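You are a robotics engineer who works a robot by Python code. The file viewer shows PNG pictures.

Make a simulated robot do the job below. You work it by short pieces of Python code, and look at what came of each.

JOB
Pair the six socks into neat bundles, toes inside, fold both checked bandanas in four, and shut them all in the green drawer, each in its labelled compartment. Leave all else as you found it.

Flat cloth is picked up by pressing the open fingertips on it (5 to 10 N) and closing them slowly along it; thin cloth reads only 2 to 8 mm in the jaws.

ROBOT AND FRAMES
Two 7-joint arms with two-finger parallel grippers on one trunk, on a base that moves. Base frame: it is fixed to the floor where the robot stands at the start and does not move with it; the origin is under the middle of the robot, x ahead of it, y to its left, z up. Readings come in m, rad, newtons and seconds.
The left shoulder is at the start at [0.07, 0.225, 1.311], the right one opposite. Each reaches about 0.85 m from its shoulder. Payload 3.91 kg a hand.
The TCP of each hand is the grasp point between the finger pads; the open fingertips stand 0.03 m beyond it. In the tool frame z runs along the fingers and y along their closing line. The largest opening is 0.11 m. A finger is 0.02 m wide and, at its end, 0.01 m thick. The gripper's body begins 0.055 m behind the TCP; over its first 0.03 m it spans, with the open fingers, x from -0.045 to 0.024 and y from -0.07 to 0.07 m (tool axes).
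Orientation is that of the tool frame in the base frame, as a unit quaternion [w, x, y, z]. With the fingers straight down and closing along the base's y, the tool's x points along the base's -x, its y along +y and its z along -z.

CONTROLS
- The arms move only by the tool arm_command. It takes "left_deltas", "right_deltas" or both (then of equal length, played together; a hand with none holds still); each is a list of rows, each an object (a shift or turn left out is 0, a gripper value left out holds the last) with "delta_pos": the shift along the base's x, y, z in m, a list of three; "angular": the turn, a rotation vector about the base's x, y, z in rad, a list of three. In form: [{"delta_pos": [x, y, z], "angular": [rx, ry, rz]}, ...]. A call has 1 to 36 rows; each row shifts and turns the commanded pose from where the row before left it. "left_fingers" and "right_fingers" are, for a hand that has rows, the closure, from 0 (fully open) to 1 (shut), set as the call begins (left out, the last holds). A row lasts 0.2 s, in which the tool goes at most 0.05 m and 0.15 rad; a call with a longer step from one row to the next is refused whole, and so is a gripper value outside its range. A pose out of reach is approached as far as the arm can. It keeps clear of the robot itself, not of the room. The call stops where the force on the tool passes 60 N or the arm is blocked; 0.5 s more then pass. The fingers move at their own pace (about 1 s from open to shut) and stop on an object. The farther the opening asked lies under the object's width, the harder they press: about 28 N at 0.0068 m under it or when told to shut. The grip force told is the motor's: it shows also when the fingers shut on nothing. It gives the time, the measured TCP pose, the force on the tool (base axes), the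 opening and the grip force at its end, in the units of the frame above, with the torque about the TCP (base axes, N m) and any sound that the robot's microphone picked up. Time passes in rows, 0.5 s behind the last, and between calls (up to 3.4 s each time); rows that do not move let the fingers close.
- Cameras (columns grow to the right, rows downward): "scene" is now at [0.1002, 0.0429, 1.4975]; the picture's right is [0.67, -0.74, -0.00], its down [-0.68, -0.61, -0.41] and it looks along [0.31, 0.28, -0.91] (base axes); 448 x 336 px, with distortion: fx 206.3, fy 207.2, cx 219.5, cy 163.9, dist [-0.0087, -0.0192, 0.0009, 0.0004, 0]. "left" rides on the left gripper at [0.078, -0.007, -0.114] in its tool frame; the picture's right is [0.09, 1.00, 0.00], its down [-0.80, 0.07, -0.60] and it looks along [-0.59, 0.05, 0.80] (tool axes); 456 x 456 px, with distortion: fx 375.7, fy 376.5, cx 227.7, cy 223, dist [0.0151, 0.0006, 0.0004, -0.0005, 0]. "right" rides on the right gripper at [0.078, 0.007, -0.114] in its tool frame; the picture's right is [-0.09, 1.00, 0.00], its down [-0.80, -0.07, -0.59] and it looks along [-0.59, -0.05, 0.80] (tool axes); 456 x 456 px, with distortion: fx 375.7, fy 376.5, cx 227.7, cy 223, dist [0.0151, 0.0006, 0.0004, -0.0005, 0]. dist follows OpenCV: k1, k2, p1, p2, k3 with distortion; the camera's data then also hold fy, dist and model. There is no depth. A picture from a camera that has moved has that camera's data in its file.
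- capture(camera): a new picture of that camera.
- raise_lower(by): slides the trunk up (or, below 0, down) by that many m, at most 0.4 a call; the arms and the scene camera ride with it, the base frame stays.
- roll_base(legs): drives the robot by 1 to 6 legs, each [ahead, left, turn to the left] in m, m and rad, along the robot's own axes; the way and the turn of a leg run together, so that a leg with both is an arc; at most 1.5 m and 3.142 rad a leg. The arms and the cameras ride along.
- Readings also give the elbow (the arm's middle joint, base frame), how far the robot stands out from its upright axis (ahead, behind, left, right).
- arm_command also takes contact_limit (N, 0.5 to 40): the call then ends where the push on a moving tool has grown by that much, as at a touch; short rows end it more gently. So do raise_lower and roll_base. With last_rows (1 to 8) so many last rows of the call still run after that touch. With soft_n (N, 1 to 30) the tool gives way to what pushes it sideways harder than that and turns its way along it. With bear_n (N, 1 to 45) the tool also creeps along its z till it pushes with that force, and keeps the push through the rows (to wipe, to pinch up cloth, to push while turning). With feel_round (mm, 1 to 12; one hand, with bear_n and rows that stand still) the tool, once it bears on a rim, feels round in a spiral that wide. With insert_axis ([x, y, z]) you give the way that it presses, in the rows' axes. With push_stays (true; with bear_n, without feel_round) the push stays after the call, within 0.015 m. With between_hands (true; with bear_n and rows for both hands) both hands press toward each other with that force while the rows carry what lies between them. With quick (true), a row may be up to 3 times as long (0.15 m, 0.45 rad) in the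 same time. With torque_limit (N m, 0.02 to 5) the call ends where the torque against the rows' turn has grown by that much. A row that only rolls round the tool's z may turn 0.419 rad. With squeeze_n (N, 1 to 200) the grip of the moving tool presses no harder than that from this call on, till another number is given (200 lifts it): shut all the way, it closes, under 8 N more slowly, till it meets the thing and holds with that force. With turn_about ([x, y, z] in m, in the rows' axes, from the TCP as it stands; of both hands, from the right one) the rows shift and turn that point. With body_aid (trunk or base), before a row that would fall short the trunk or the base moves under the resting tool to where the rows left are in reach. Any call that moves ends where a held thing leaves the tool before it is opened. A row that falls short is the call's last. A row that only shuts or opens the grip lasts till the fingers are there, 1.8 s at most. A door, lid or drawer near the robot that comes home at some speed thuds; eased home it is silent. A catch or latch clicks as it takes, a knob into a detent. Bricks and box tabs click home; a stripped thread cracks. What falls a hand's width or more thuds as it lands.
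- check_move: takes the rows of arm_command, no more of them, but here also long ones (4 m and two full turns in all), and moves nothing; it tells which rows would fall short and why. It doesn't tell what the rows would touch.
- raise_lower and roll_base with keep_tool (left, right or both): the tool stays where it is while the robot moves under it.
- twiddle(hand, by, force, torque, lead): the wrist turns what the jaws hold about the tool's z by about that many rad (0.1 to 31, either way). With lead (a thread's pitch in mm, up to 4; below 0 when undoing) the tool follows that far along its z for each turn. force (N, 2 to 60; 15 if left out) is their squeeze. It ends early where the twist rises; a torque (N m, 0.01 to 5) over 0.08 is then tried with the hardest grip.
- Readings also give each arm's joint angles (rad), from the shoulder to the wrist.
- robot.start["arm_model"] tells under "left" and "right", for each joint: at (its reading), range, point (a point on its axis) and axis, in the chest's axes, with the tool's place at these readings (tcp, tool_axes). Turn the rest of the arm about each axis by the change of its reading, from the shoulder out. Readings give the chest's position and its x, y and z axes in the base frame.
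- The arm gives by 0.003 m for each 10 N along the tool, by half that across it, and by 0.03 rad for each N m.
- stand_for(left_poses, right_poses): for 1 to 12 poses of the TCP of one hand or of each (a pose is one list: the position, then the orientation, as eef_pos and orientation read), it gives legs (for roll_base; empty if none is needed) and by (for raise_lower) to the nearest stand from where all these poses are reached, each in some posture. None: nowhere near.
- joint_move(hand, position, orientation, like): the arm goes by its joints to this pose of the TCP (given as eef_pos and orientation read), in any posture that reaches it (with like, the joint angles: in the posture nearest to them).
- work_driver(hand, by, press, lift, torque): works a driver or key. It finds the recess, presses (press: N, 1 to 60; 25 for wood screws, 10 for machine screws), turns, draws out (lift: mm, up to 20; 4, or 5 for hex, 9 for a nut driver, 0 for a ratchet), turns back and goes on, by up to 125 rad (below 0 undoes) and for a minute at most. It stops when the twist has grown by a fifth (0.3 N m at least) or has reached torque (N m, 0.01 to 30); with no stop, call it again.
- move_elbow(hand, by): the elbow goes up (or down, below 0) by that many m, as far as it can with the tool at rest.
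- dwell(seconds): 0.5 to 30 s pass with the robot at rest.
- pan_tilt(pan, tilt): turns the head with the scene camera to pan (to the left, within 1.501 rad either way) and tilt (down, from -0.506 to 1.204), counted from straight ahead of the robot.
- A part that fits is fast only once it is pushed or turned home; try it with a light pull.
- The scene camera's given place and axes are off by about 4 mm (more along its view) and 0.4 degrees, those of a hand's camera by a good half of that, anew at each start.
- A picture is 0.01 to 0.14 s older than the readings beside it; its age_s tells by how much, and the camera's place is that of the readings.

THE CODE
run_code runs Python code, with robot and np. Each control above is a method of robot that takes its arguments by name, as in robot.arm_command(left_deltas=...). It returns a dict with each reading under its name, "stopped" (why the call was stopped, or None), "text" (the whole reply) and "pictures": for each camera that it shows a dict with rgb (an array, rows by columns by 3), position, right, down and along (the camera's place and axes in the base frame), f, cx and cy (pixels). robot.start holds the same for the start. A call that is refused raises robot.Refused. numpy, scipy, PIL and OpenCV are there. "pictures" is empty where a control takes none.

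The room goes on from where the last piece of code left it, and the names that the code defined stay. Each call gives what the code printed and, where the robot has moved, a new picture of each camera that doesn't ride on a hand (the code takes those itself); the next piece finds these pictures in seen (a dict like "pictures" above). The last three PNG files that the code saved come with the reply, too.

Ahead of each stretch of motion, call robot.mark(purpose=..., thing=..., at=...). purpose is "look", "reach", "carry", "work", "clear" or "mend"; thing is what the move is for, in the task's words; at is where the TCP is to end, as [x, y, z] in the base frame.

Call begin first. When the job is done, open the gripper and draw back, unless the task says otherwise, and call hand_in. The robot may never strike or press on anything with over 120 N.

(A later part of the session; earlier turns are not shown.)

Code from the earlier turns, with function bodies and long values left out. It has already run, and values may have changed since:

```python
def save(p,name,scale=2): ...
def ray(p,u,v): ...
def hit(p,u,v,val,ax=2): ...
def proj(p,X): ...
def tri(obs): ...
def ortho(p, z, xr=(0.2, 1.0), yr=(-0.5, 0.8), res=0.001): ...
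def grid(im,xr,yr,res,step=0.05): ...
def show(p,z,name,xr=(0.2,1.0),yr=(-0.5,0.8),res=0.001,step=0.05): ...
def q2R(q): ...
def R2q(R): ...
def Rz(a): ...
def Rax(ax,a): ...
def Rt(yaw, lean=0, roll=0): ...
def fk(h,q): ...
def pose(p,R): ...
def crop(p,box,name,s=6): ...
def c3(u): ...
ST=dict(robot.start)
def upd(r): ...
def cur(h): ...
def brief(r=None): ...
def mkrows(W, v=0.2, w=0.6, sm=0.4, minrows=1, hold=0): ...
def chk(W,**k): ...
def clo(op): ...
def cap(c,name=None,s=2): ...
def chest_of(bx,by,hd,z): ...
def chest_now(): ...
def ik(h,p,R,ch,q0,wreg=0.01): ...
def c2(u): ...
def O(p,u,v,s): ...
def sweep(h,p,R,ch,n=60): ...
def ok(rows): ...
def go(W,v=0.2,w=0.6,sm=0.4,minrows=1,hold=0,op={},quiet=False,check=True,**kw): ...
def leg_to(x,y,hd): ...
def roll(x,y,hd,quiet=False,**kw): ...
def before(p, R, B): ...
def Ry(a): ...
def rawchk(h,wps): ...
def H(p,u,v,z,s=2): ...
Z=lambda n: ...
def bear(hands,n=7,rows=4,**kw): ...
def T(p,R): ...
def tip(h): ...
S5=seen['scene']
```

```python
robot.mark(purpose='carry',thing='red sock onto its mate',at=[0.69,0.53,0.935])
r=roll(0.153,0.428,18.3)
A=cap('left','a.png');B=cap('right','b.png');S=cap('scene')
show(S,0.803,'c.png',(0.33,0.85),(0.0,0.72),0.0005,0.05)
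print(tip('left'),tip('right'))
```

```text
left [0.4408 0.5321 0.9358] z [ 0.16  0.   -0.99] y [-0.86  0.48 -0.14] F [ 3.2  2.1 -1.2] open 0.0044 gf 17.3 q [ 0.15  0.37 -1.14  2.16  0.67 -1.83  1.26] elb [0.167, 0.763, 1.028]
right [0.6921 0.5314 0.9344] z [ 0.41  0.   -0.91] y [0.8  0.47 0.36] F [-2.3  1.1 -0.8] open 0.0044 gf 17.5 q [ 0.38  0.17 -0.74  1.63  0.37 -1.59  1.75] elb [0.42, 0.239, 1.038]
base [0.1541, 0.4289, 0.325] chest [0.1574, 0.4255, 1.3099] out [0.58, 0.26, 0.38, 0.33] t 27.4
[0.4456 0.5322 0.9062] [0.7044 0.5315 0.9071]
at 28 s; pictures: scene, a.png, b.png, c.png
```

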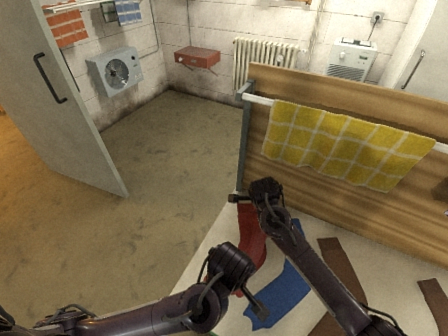

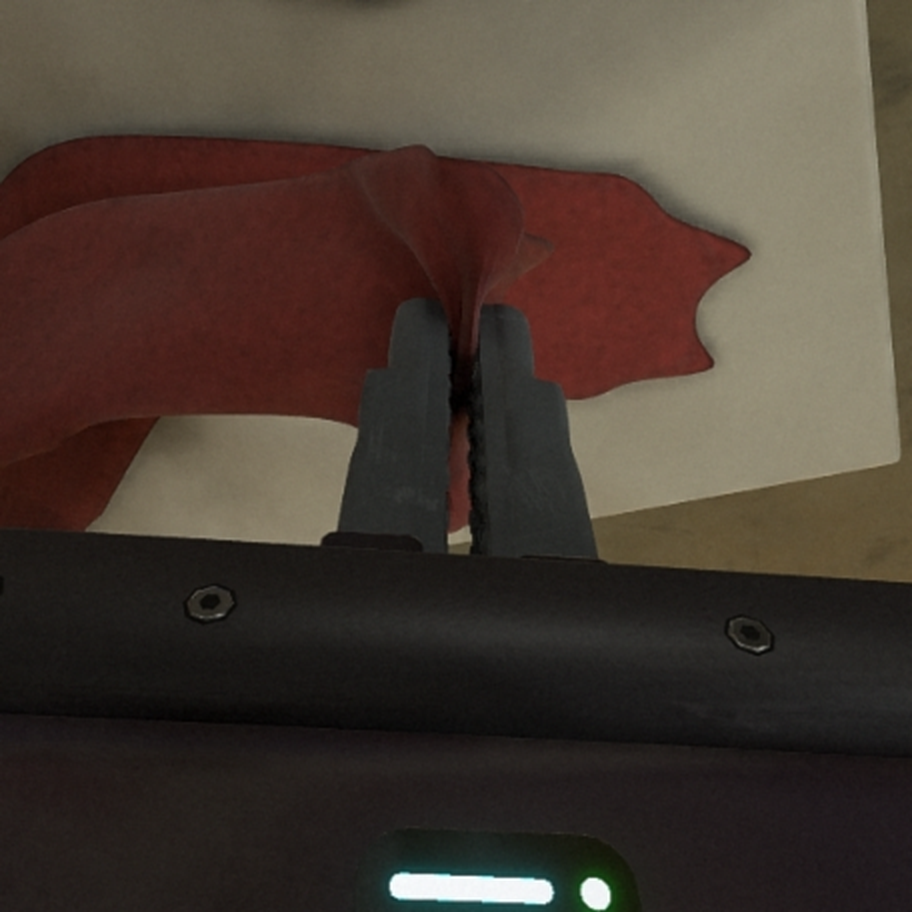

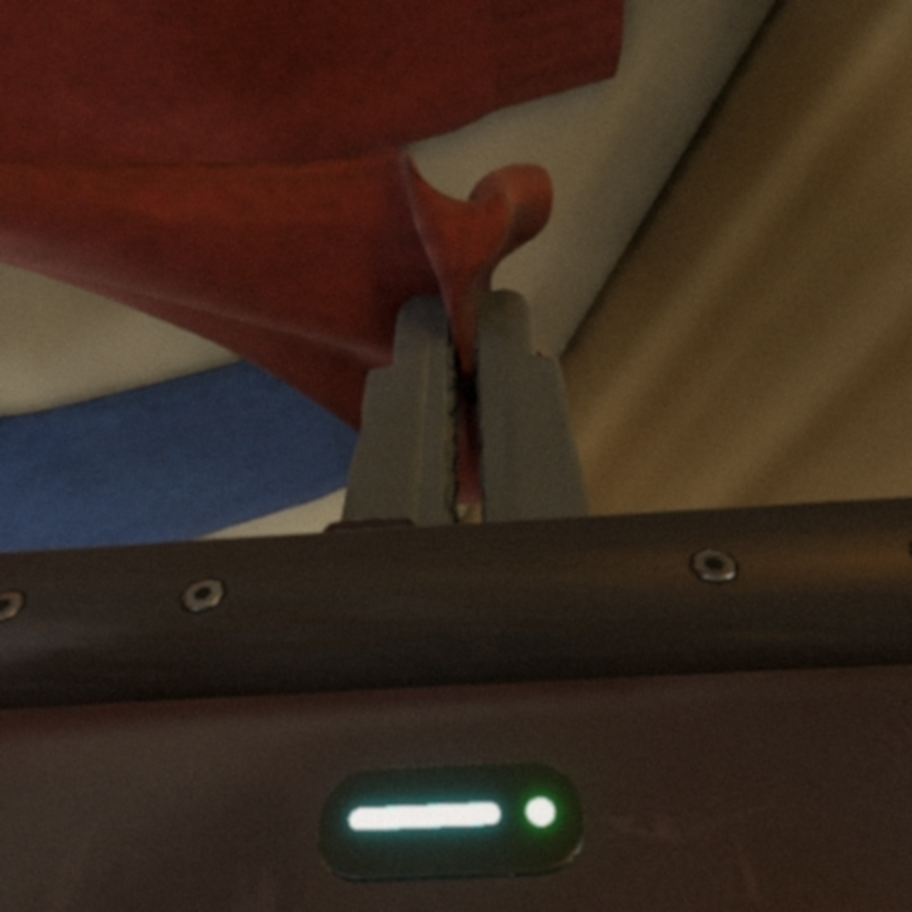

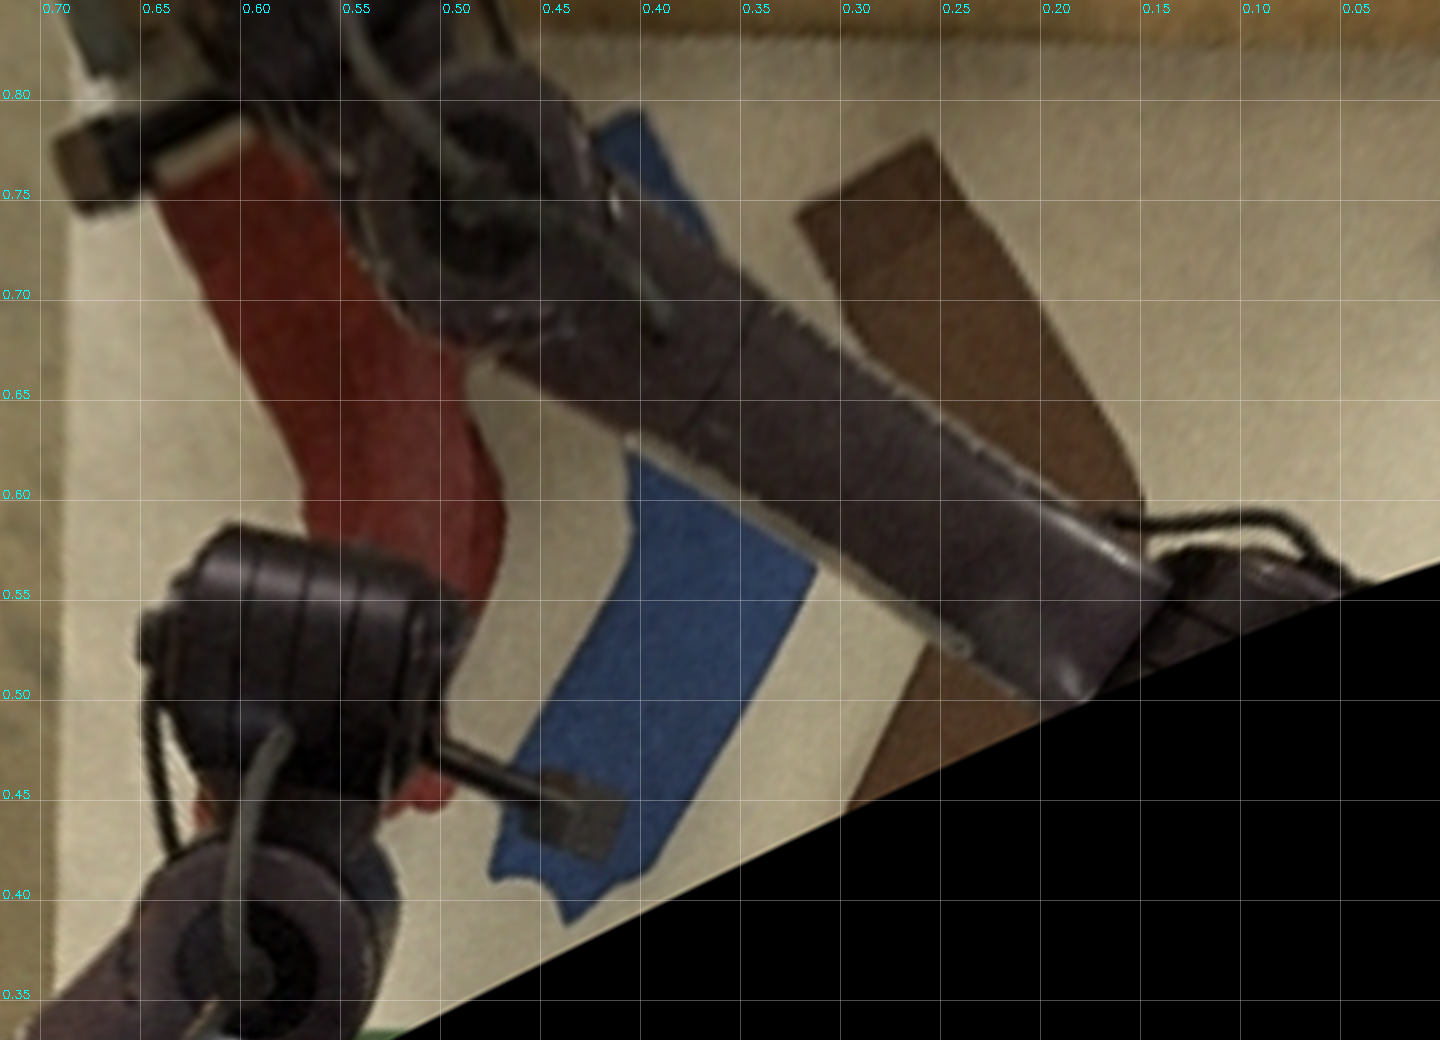

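```python
print([H(A,u,v,0.803)[:2] for u,v in[(751,254),(713,366),(622,176)]],H(B,616,76,0.803)[:2])
tL=np.array([0.463,0.573]);tR=np.array([0.709,0.589])
def P3(a,dx,dy,z): return [a[0]+dx,a[1]+dy,z]
RL=Rt(63.5);RR=Rt(-59.5)
r=go({'left':[T(P3(tL,-0.008,-0.058,0.885),Ry(8)@RL),T(P3(tL,-0.004,-0.025,0.862),Ry(5)@RL),T(P3(tL,0,-0.004,0.832),Ry(2)@RL),T(P3(tL,0,0,0.812),RL)],
      'right':[T(P3(tR,0,-0.068,0.885),Ry(20)@RR),T(P3(tR,0,-0.028,0.862),Ry(14)@RR),T(P3(tR,0,-0.004,0.832),Ry(6)@RR),T(P3(tR,0,0,0.812),Ry(2)@RR)]},v=0.08)
A=cap('left','a.png');B=cap('right','b.png');S=cap('scene')
show(S,0.805,'c.png',(0.33,0.85),(0.3,0.72),0.0005,0.05)
```

```text
[array([0.3798, 0.5888]), array([0.4001, 0.6281]), array([0.4112, 0.5494])] [0.7934 0.5803]
  > left joints allow a turn about the tool's z of: [0.873, -2.443]
  > right joints allow a turn about the tool's z of: [0.0, -6.283]
left [0.4628 0.5747 0.8413] z [-0. -0. -1.] y [-0.89  0.45  0.  ] F [0.6 1.  1.3] open 0.0044 gf 17.2 q [-0.04  0.18 -0.81  1.84  0.68 -1.71  0.93] elb [0.137, 0.698, 1.012]
right [0.7075 0.5912 0.8418] z [ 0.04 -0.   -1.  ] y [0.86 0.51 0.03] F [-1.5 -0.4  2.2] open 0.0044 gf 17.3 q [ 0.55 -0.19 -0.36  0.96 -0.05 -1.5   1.82] elb [0.431, 0.35, 1.069]
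base [0.1541, 0.4293, 0.325] chest [0.1577, 0.4282, 1.3096] out [0.64, 0.26, 0.33, 0.29] t 30.8
at 31 s; pictures: scene, a.png, b.png, c.png
```

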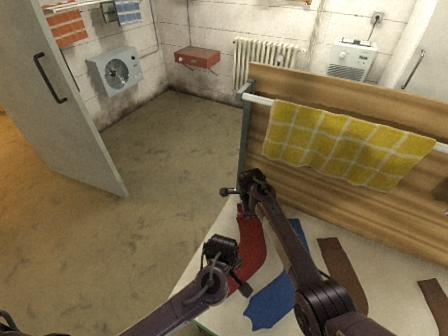

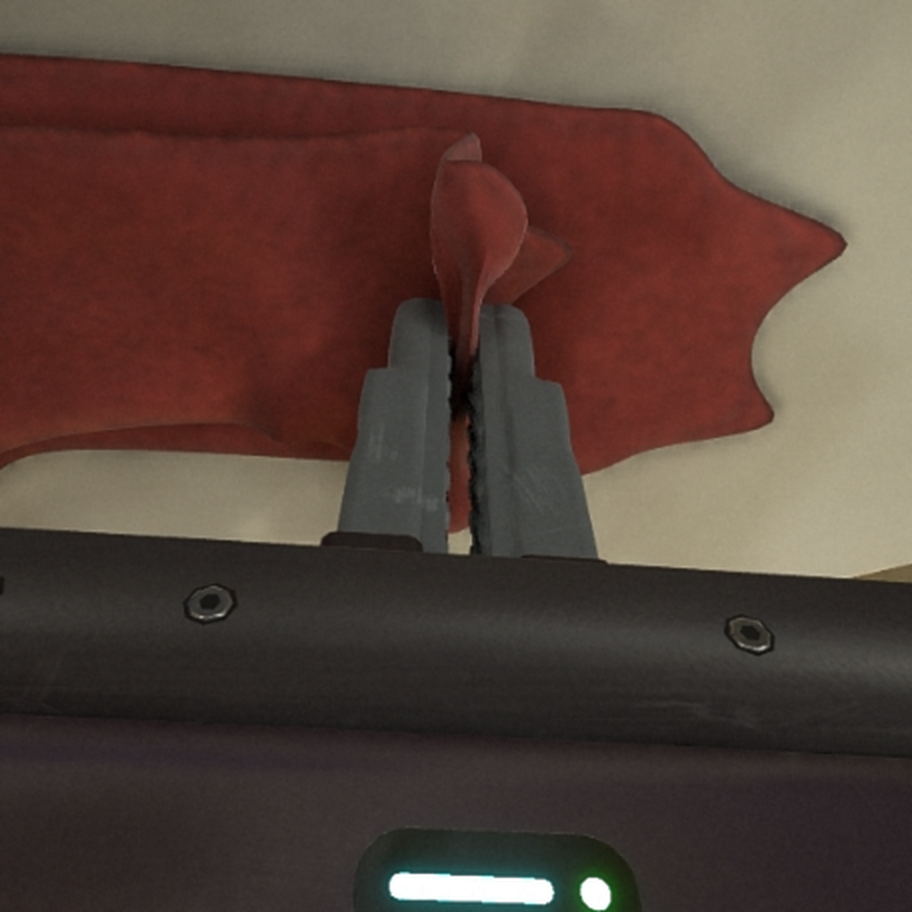

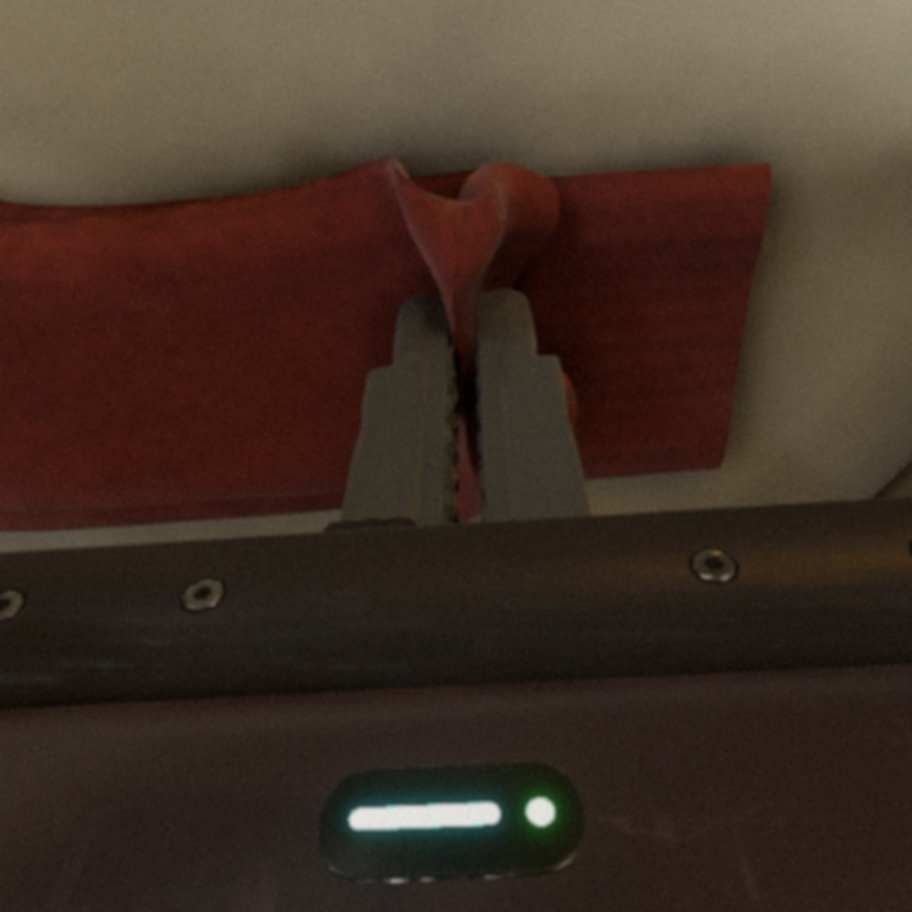

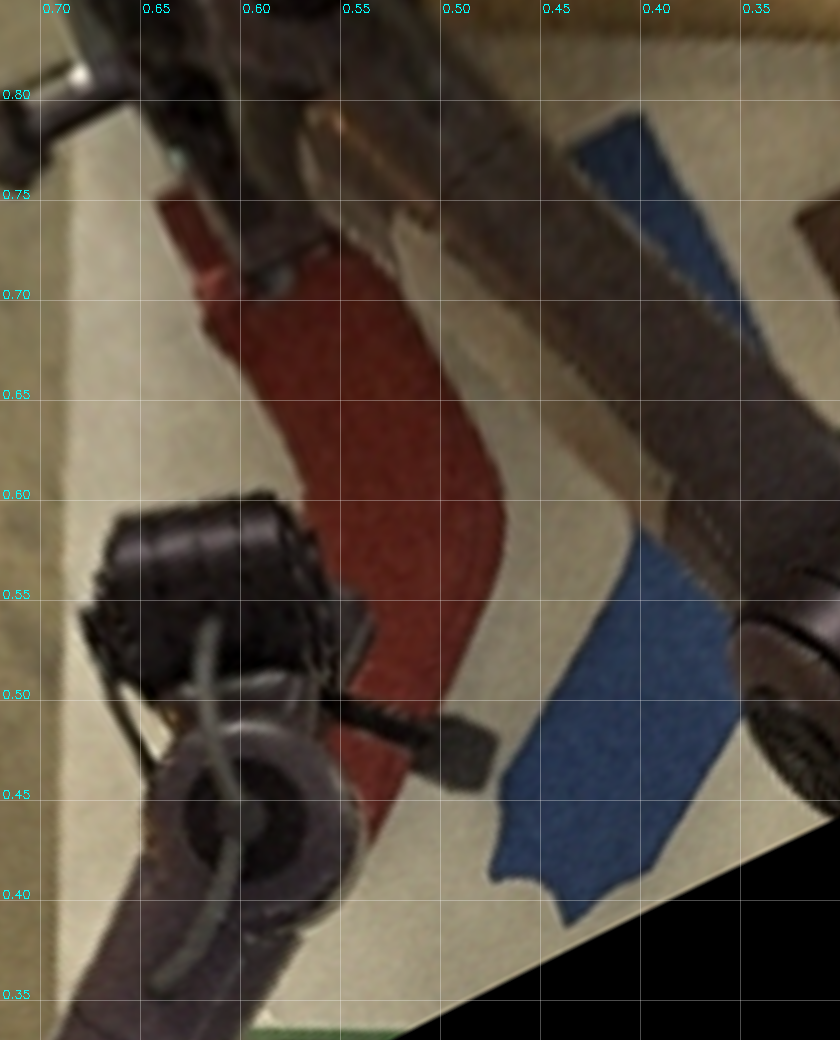

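```python
robot.mark(purpose='clear',thing='red sock',at=[0.436,0.587,0.87])
uL=np.array([-0.895,0.446]);uR=np.array([0.862,0.508])
tl=tip('left')[:2];tr=tip('right')[:2]
r=go({'left':[T([*tl,0.806],RL),T([*(tl+0.028*uL),0.806],RL)],'right':[T([*tr,0.806],Ry(1)@RR),T([*(tr+0.028*uR),0.806],Ry(1)@RR)]},v=[0.03,0.06],sm=0.2,op={'left':0.062,'right':0.062})
A=cap('left','a.png');B=cap('right','b.png')
```

```text
> left joints allow a turn about the tool's z of: [1.396, -2.443]
  > right joints allow a turn about the tool's z of: [0.0, -5.585]
left [0.4376 0.5869 0.8359] z [ 0.  0. -1.] y [-0.9   0.44  0.  ] F [ 0.3  1.3 -0.5] open 0.0616 gf 0.0 q [-0.12  0.23 -0.79  1.91  0.69 -1.68  0.92] elb [0.11, 0.706, 1.015]
right [0.7323 0.6056 0.836 ] z [ 0.02 -0.   -1.  ] y [0.86 0.51 0.01] F [-1.8 -0.7  0.8] open 0.0624 gf 0.3 q [ 0.71 -0.24 -0.3   0.68 -0.04 -1.4   1.79] elb [0.459, 0.374, 1.102]
base [0.1541, 0.4293, 0.325] chest [0.1576, 0.4284, 1.3096] out [0.66, 0.26, 0.35, 0.29] t 33.3
at 33 s; pictures: scene, a.png, b.png
```

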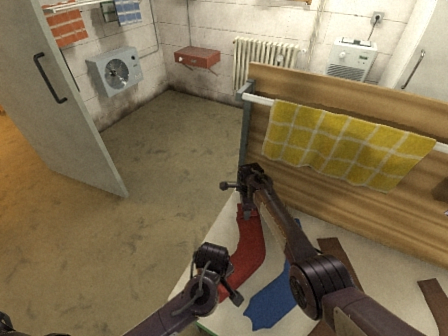

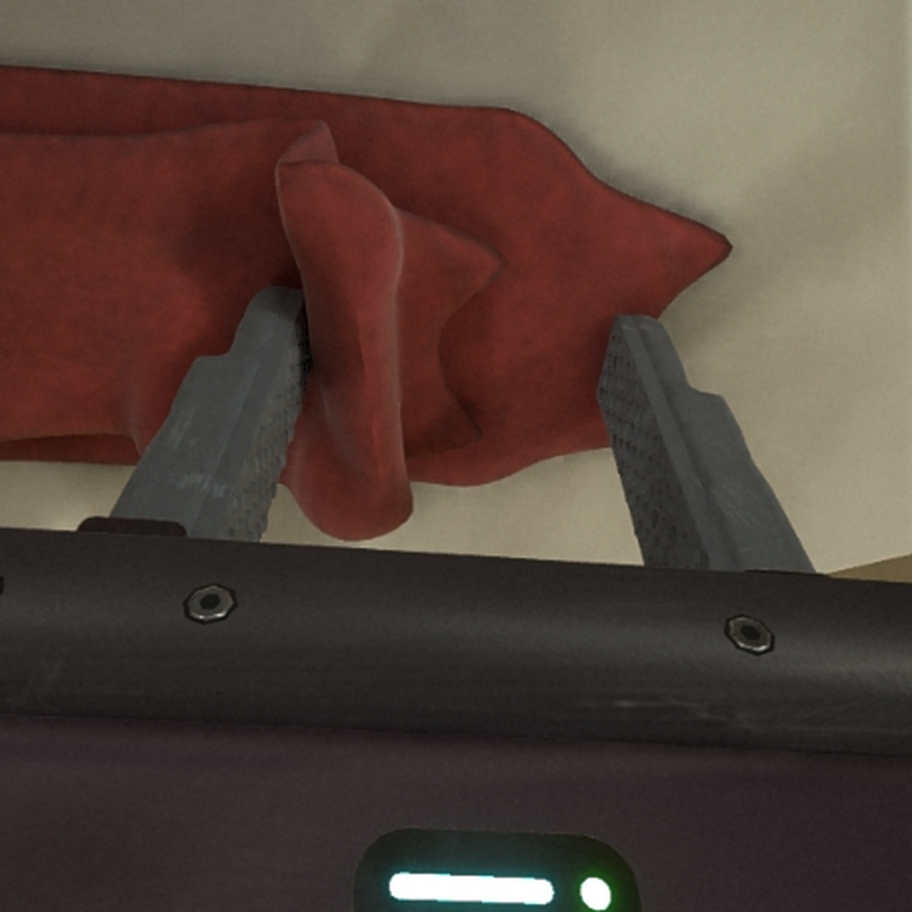

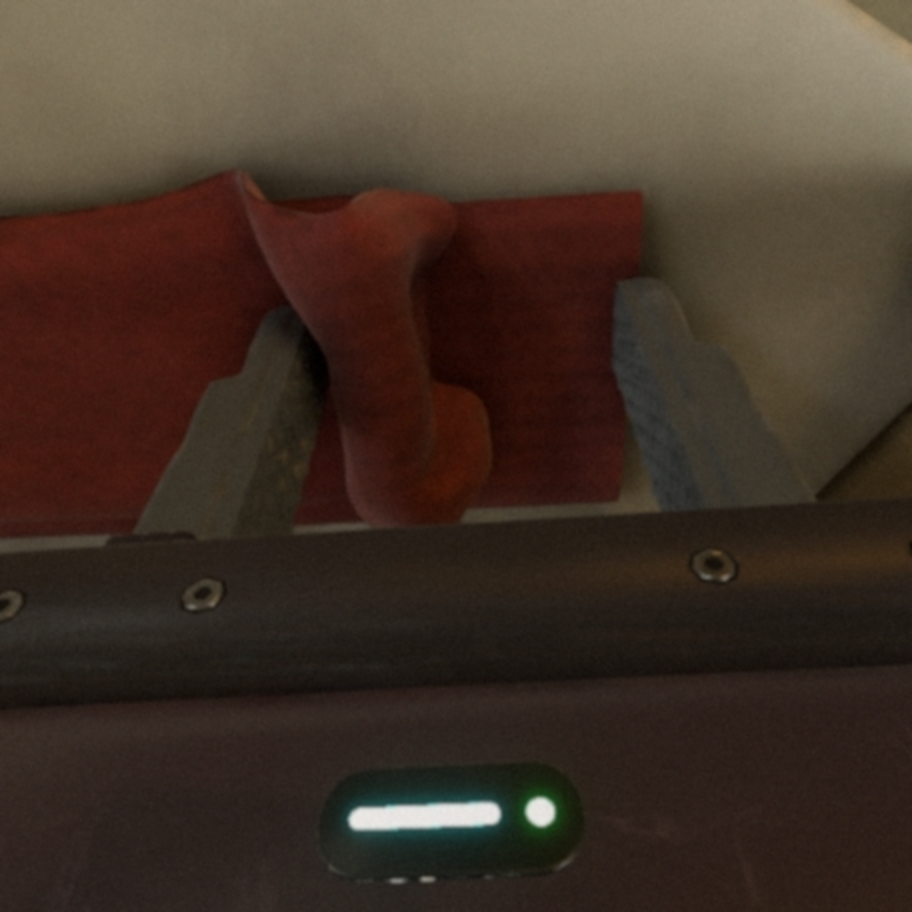

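```python
def rowsv(d,n): return [{'delta_pos':[d[0]/n,d[1]/n,(d[2]/n if len(d)>2 else 0)]}]*n
def pinch(shifts,n=7,pre=4,sq=20,rows=5):
    hs=list(shifts)
    for i in range(3):
        r=upd(robot.arm_command(**{h+'_deltas':Z(pre) for h in hs},bear_n=n))
        if r['stopped']: brief(r);raise RuntimeError
        if all(ST[h+'_ft_force'][2]>n-2.5 for h in hs): break
    print('pressed',[(h,cur(h)[0].round(4),ST[h+'_ft_force']) for h in hs])
    r=upd(robot.arm_command(**{h+'_deltas':rowsv(shifts[h],rows)+Z(2) for h in hs},bear_n=n,squeeze_n=sq,**{h+'_fingers':1.0 for h in hs}));brief(r)
    return r
robot.mark(purpose='reach',thing='toes of the red pair',at=[0.46,0.576,0.833])
r=pinch({'left':-0.025*uL})
A=cap('left','a.png');B=cap('right','b.png')
```

```text
pressed [('left', array([0.438 , 0.5866, 0.8337]), [-1.1, 1.4, 8.0])]
  > left joints allow a turn about the tool's z of: [1.396, -2.618]
left [0.4612 0.5746 0.8342] z [ 0.01 -0.   -1.  ] y [-0.9   0.44 -0.01] F [2.1 2.2 5.6] open 0.0086 gf 16.3 q [-0.07  0.17 -0.8   1.83  0.68 -1.67  0.93] elb [0.132, 0.694, 1.011]
right [0.7323 0.6055 0.8362] z [ 0.02 -0.   -1.  ] y [0.86 0.51 0.01] F [-1.5 -0.3  0.9] open 0.0624 gf 0.0 q [ 0.71 -0.24 -0.3   0.68 -0.04 -1.4   1.79] elb [0.459, 0.374, 1.102]
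base [0.1541, 0.4293, 0.325] chest [0.1574, 0.4279, 1.3097] out [0.66, 0.26, 0.33, 0.29] t 36.6
at 37 s; pictures: scene, a.png, b.png
```

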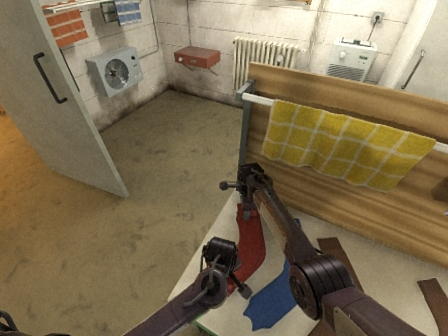

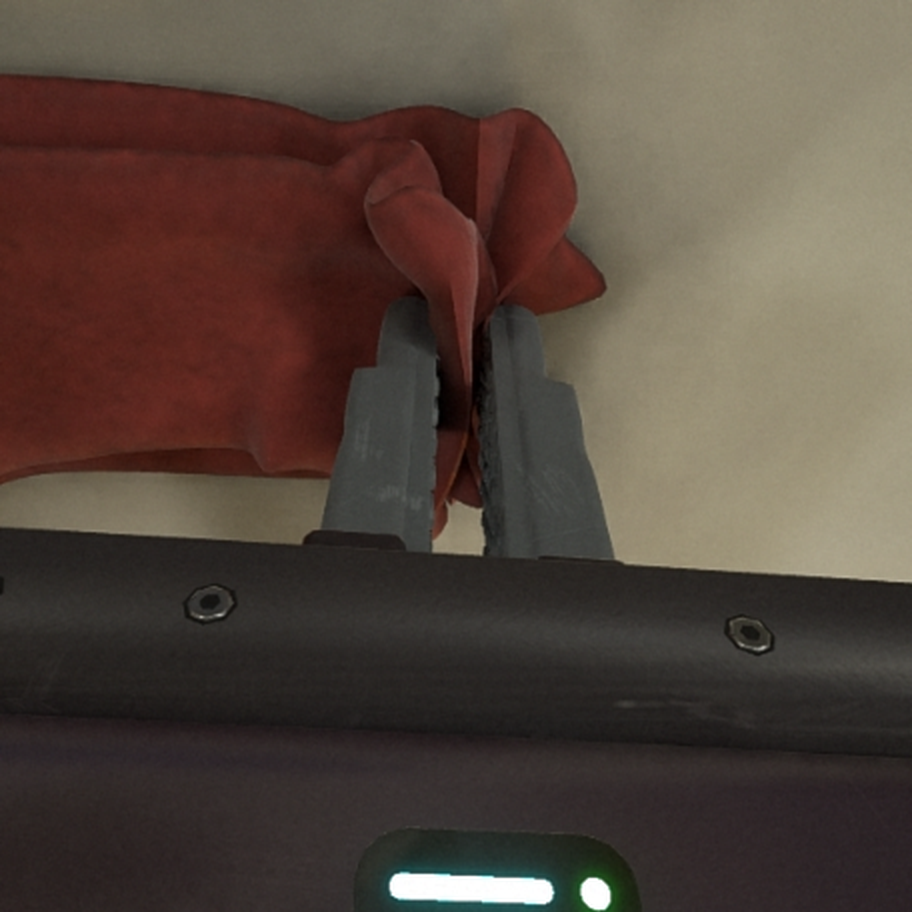

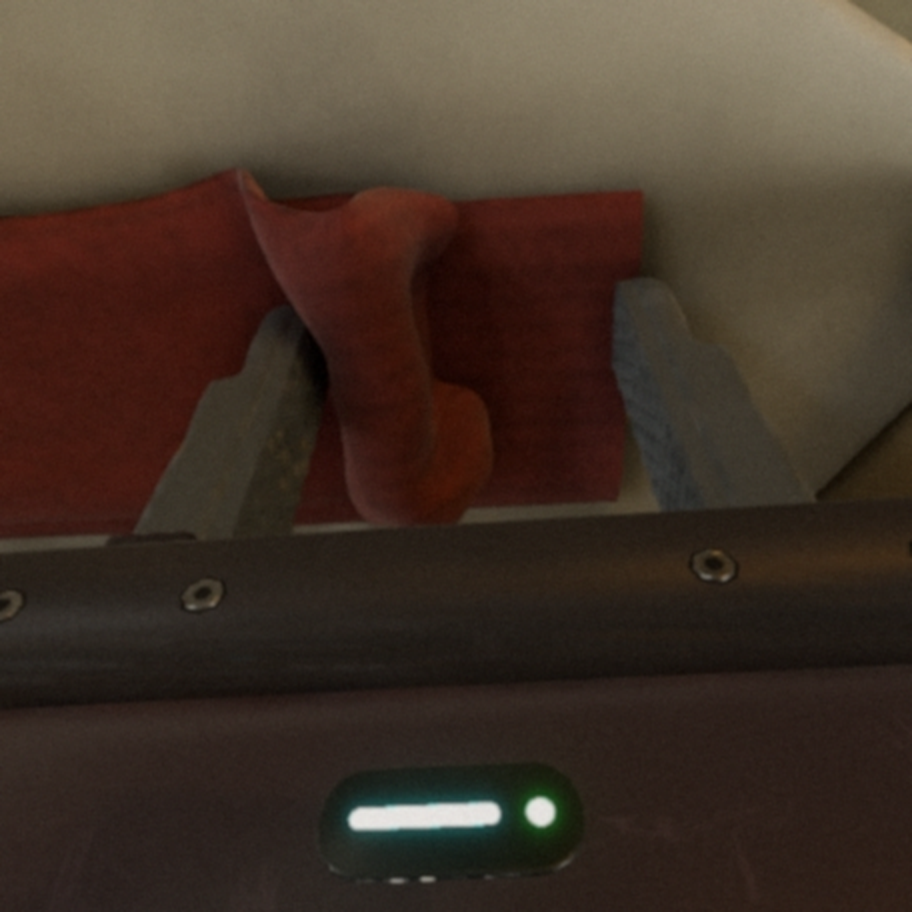

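```python
robot.mark(purpose='mend',thing='rucked cuff of the upper red sock',at=[0.718,0.597,0.847])
tr=tip('right')[:2]
r=go({'right':[T([*(tr-0.008*uR),0.817],Ry(1)@RR),T([*(tr-0.015*uR),0.817],Ry(1)@RR)]},v=0.03,sm=0.2,hold=3,op={'right':0},squeeze_n=20)
B=cap('right','a.png')
```

```text
> right joints allow a turn about the tool's z of: [0.0, -5.934]
left [0.4616 0.5745 0.834 ] z [ 0.01 -0.   -1.  ] y [-0.9   0.44 -0.01] F [0.5 1.5 7.9] open 0.0083 gf 20.3 q [-0.06  0.17 -0.8   1.82  0.68 -1.67  0.93] elb [0.133, 0.695, 1.011]
right [0.7201 0.5971 0.8466] z [ 0.02  0.   -1.  ] y [0.86 0.51 0.01] F [-0.7  0.3  0.7] open 0.0042 gf 17.5 q [ 0.62 -0.22 -0.32  0.85 -0.04 -1.48  1.79] elb [0.444, 0.362, 1.084]
base [0.1541, 0.4293, 0.325] chest [0.1571, 0.4279, 1.3097] out [0.65, 0.26, 0.33, 0.29] t 39.1
at 39 s; pictures: scene, a.png
```

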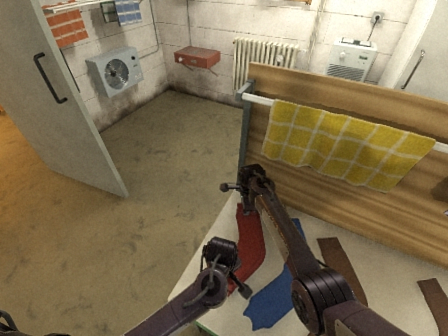

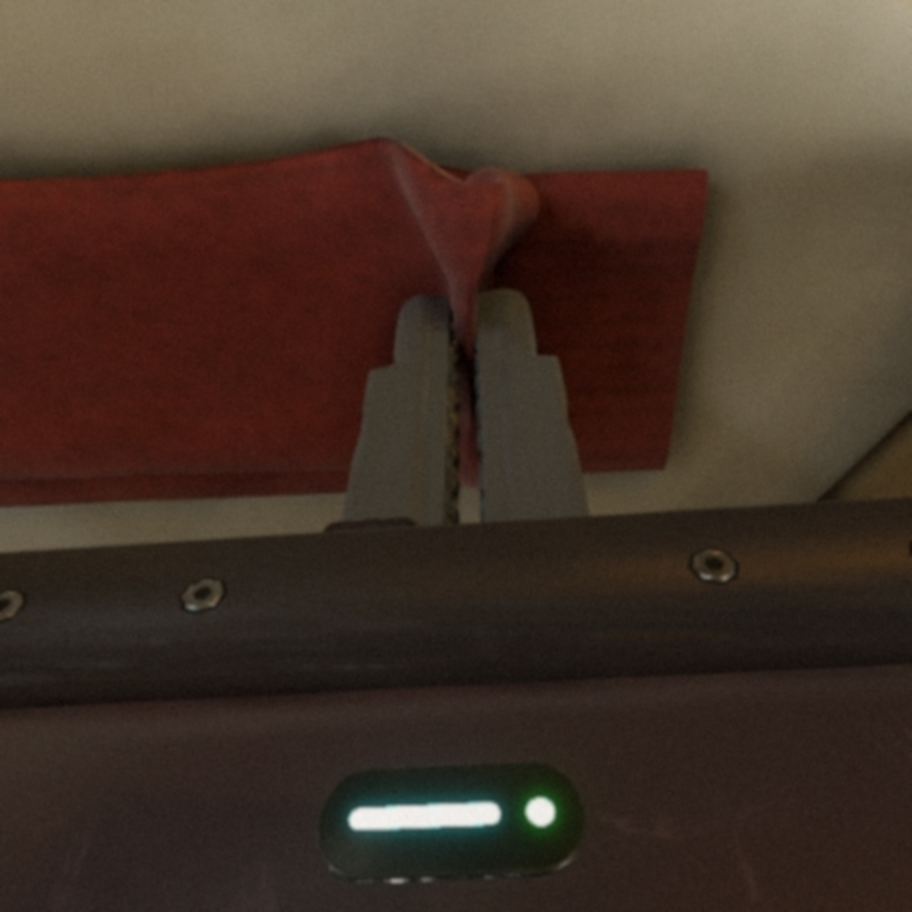

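```python
def lean(R,u,a):
    # swing the fingers toward horizontal direction u by a degrees
    return Rax([u[1],-u[0],0],a)@R
print(lean(RR,uR,30)[:,2])
robot.mark(purpose='mend',thing='rucked cuff of the upper red sock',at=[0.712,0.592,0.84])
tr=tip('right')[:2]
r=go({'right':[T([*(tr+0.003*uR),0.835],lean(RR,uR,15)),T([*(tr+0.008*uR),0.835],lean(RR,uR,35))]},v=0.05)
B=cap('right','a.png');S=cap('scene');crop(S,(215,165,295,265),'b.png',8)
```

```text
[ 0.4308  0.2539 -0.866 ]
  > right joints allow a turn about the tool's z of: [0.698, -6.283]
left [0.4616 0.5744 0.8341] z [ 0.01  0.   -1.  ] y [-0.9   0.44 -0.01] F [0.6 2.  7.3] open 0.0083 gf 19.9 q [-0.06  0.17 -0.8   1.82  0.68 -1.67  0.93] elb [0.133, 0.694, 1.012]
right [0.7117 0.5921 0.8602] z [ 0.49  0.29 -0.82] y [0.7  0.42 0.57] F [-1.6  0.1  1.1] open 0.0042 gf 19.1 q [ 0.26  0.05 -0.59  1.41  0.09 -1.03  1.88] elb [0.381, 0.262, 1.025]
base [0.1541, 0.4294, 0.325] chest [0.1566, 0.4274, 1.3103] out [0.61, 0.26, 0.33, 0.3] t 41.1
at 41 s; pictures: scene, a.png, b.png
```

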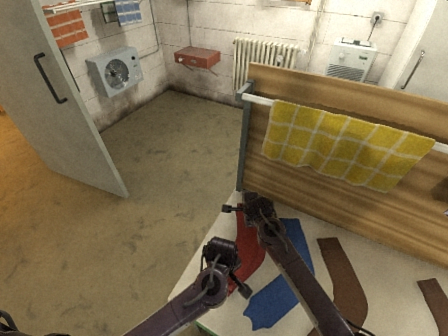

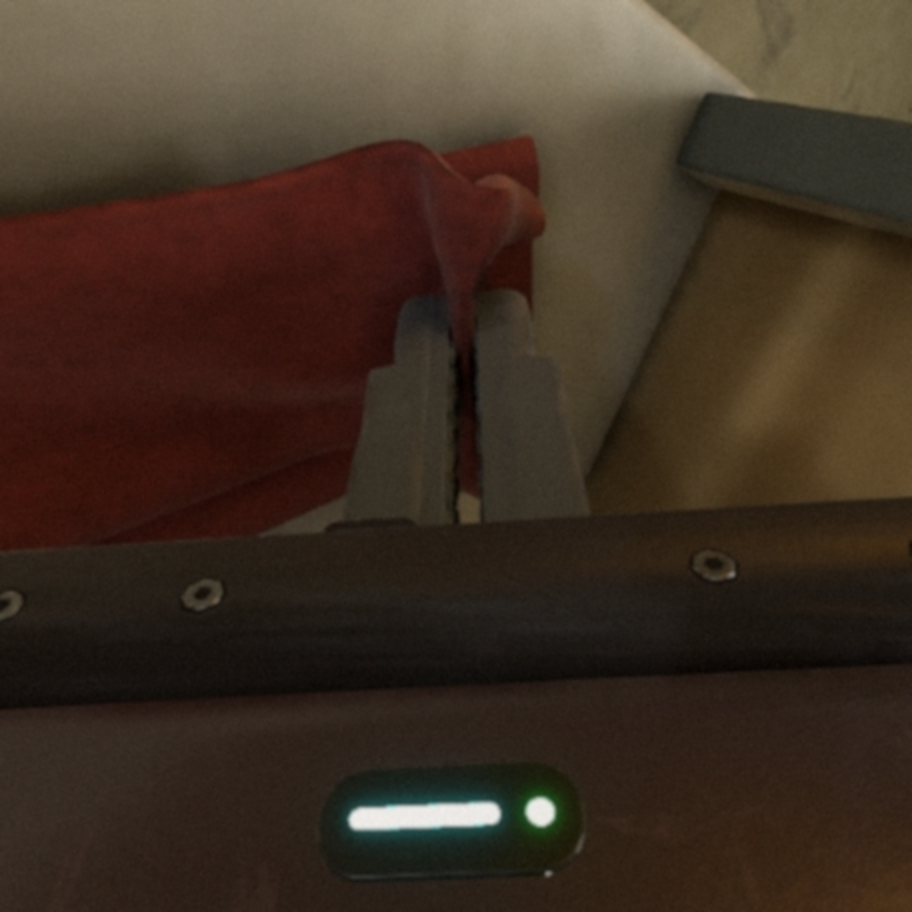

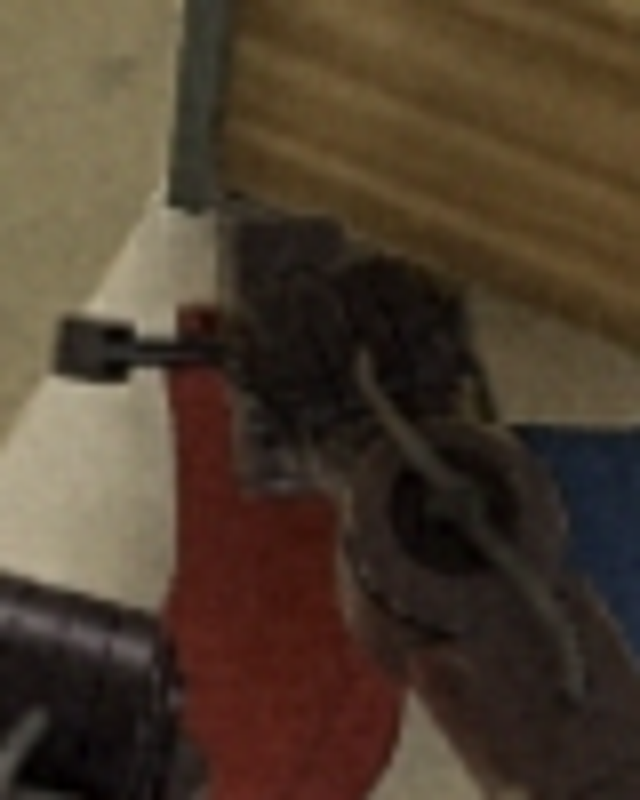

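```python
Rk=lean(RR,uR,35);t0=tip('right')
t1=np.array([*(t0[:2]-0.006*uR),0.814])
r=go({'right':[T(t1,Rk)]},v=0.05,quiet=True)
B=cap('right','a.png')
t2=t1+0.016*Rk[:,1]
r=go({'right':[T(t2,Rk)]},v=0.04,sm=0.2,op={'right':0.036},quiet=True)
B=cap('right','b.png')
```

```text
at 44 s; pictures: scene, a.png, b.png
```

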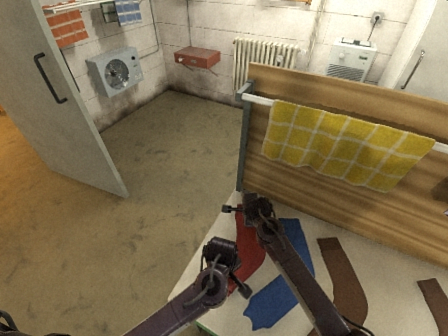

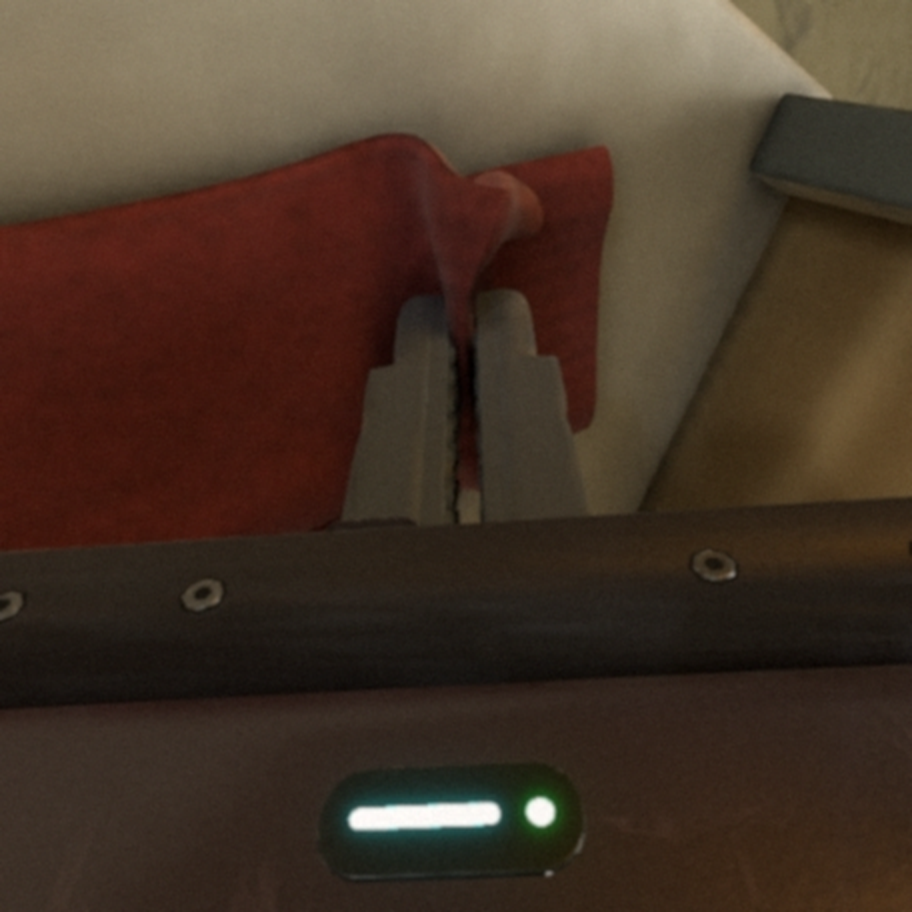

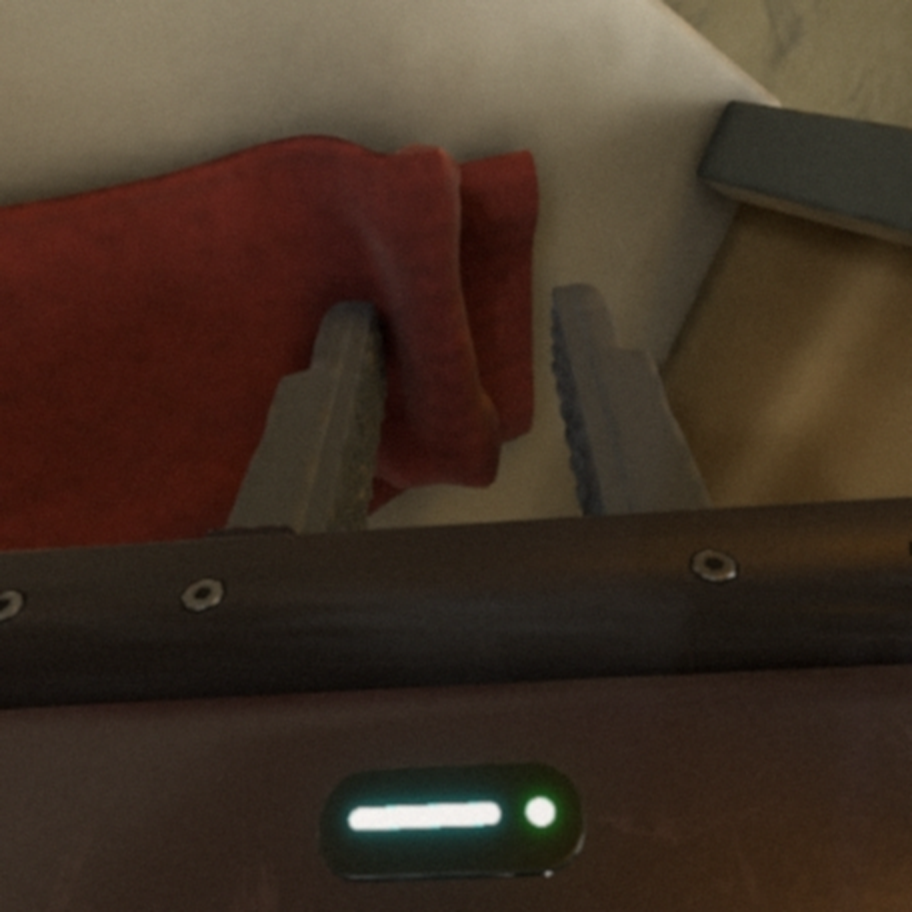

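```python
t2=tip('right')
r=go({'right':[T(t2+[*(0.036*uR),0],Rk),T(t2+[*(0.036*uR),0.03],Rk),T([0.73,0.56,0.885],Ry(28)@RR)]},v=[0.05,0.08,0.12])
B=cap('right','a.png');S=cap('scene');show(S,0.805,'b.png',(0.33,0.85),(0.3,0.72),0.0005,0.05)
show(B,0.805,'c.png',(0.6,0.85),(0.45,0.72),0.0003,0.05)
```

```text
> right joints allow a turn about the tool's z of: [1.92, -6.283]
left [0.4616 0.5745 0.8341] z [ 0.01  0.   -1.  ] y [-0.9   0.44 -0.01] F [0.5 2.2 7.8] open 0.0083 gf 19.7 q [-0.06  0.17 -0.8   1.82  0.68 -1.67  0.93] elb [0.133, 0.694, 1.012]
right [0.7162 0.5604 0.9115] z [ 0.47  0.   -0.88] y [0.76 0.51 0.41] F [-2.3  0.4  0.7] open 0.0361 gf 0.1 q [ 0.45  0.13 -0.78  1.46  0.23 -1.45  1.88] elb [0.435, 0.2561, 1.047]
base [0.1541, 0.4294, 0.325] chest [0.1569, 0.4274, 1.3102] out [0.62, 0.26, 0.33, 0.33] t 46.2
at 46 s; pictures: scene, a.png, b.png, c.png
```

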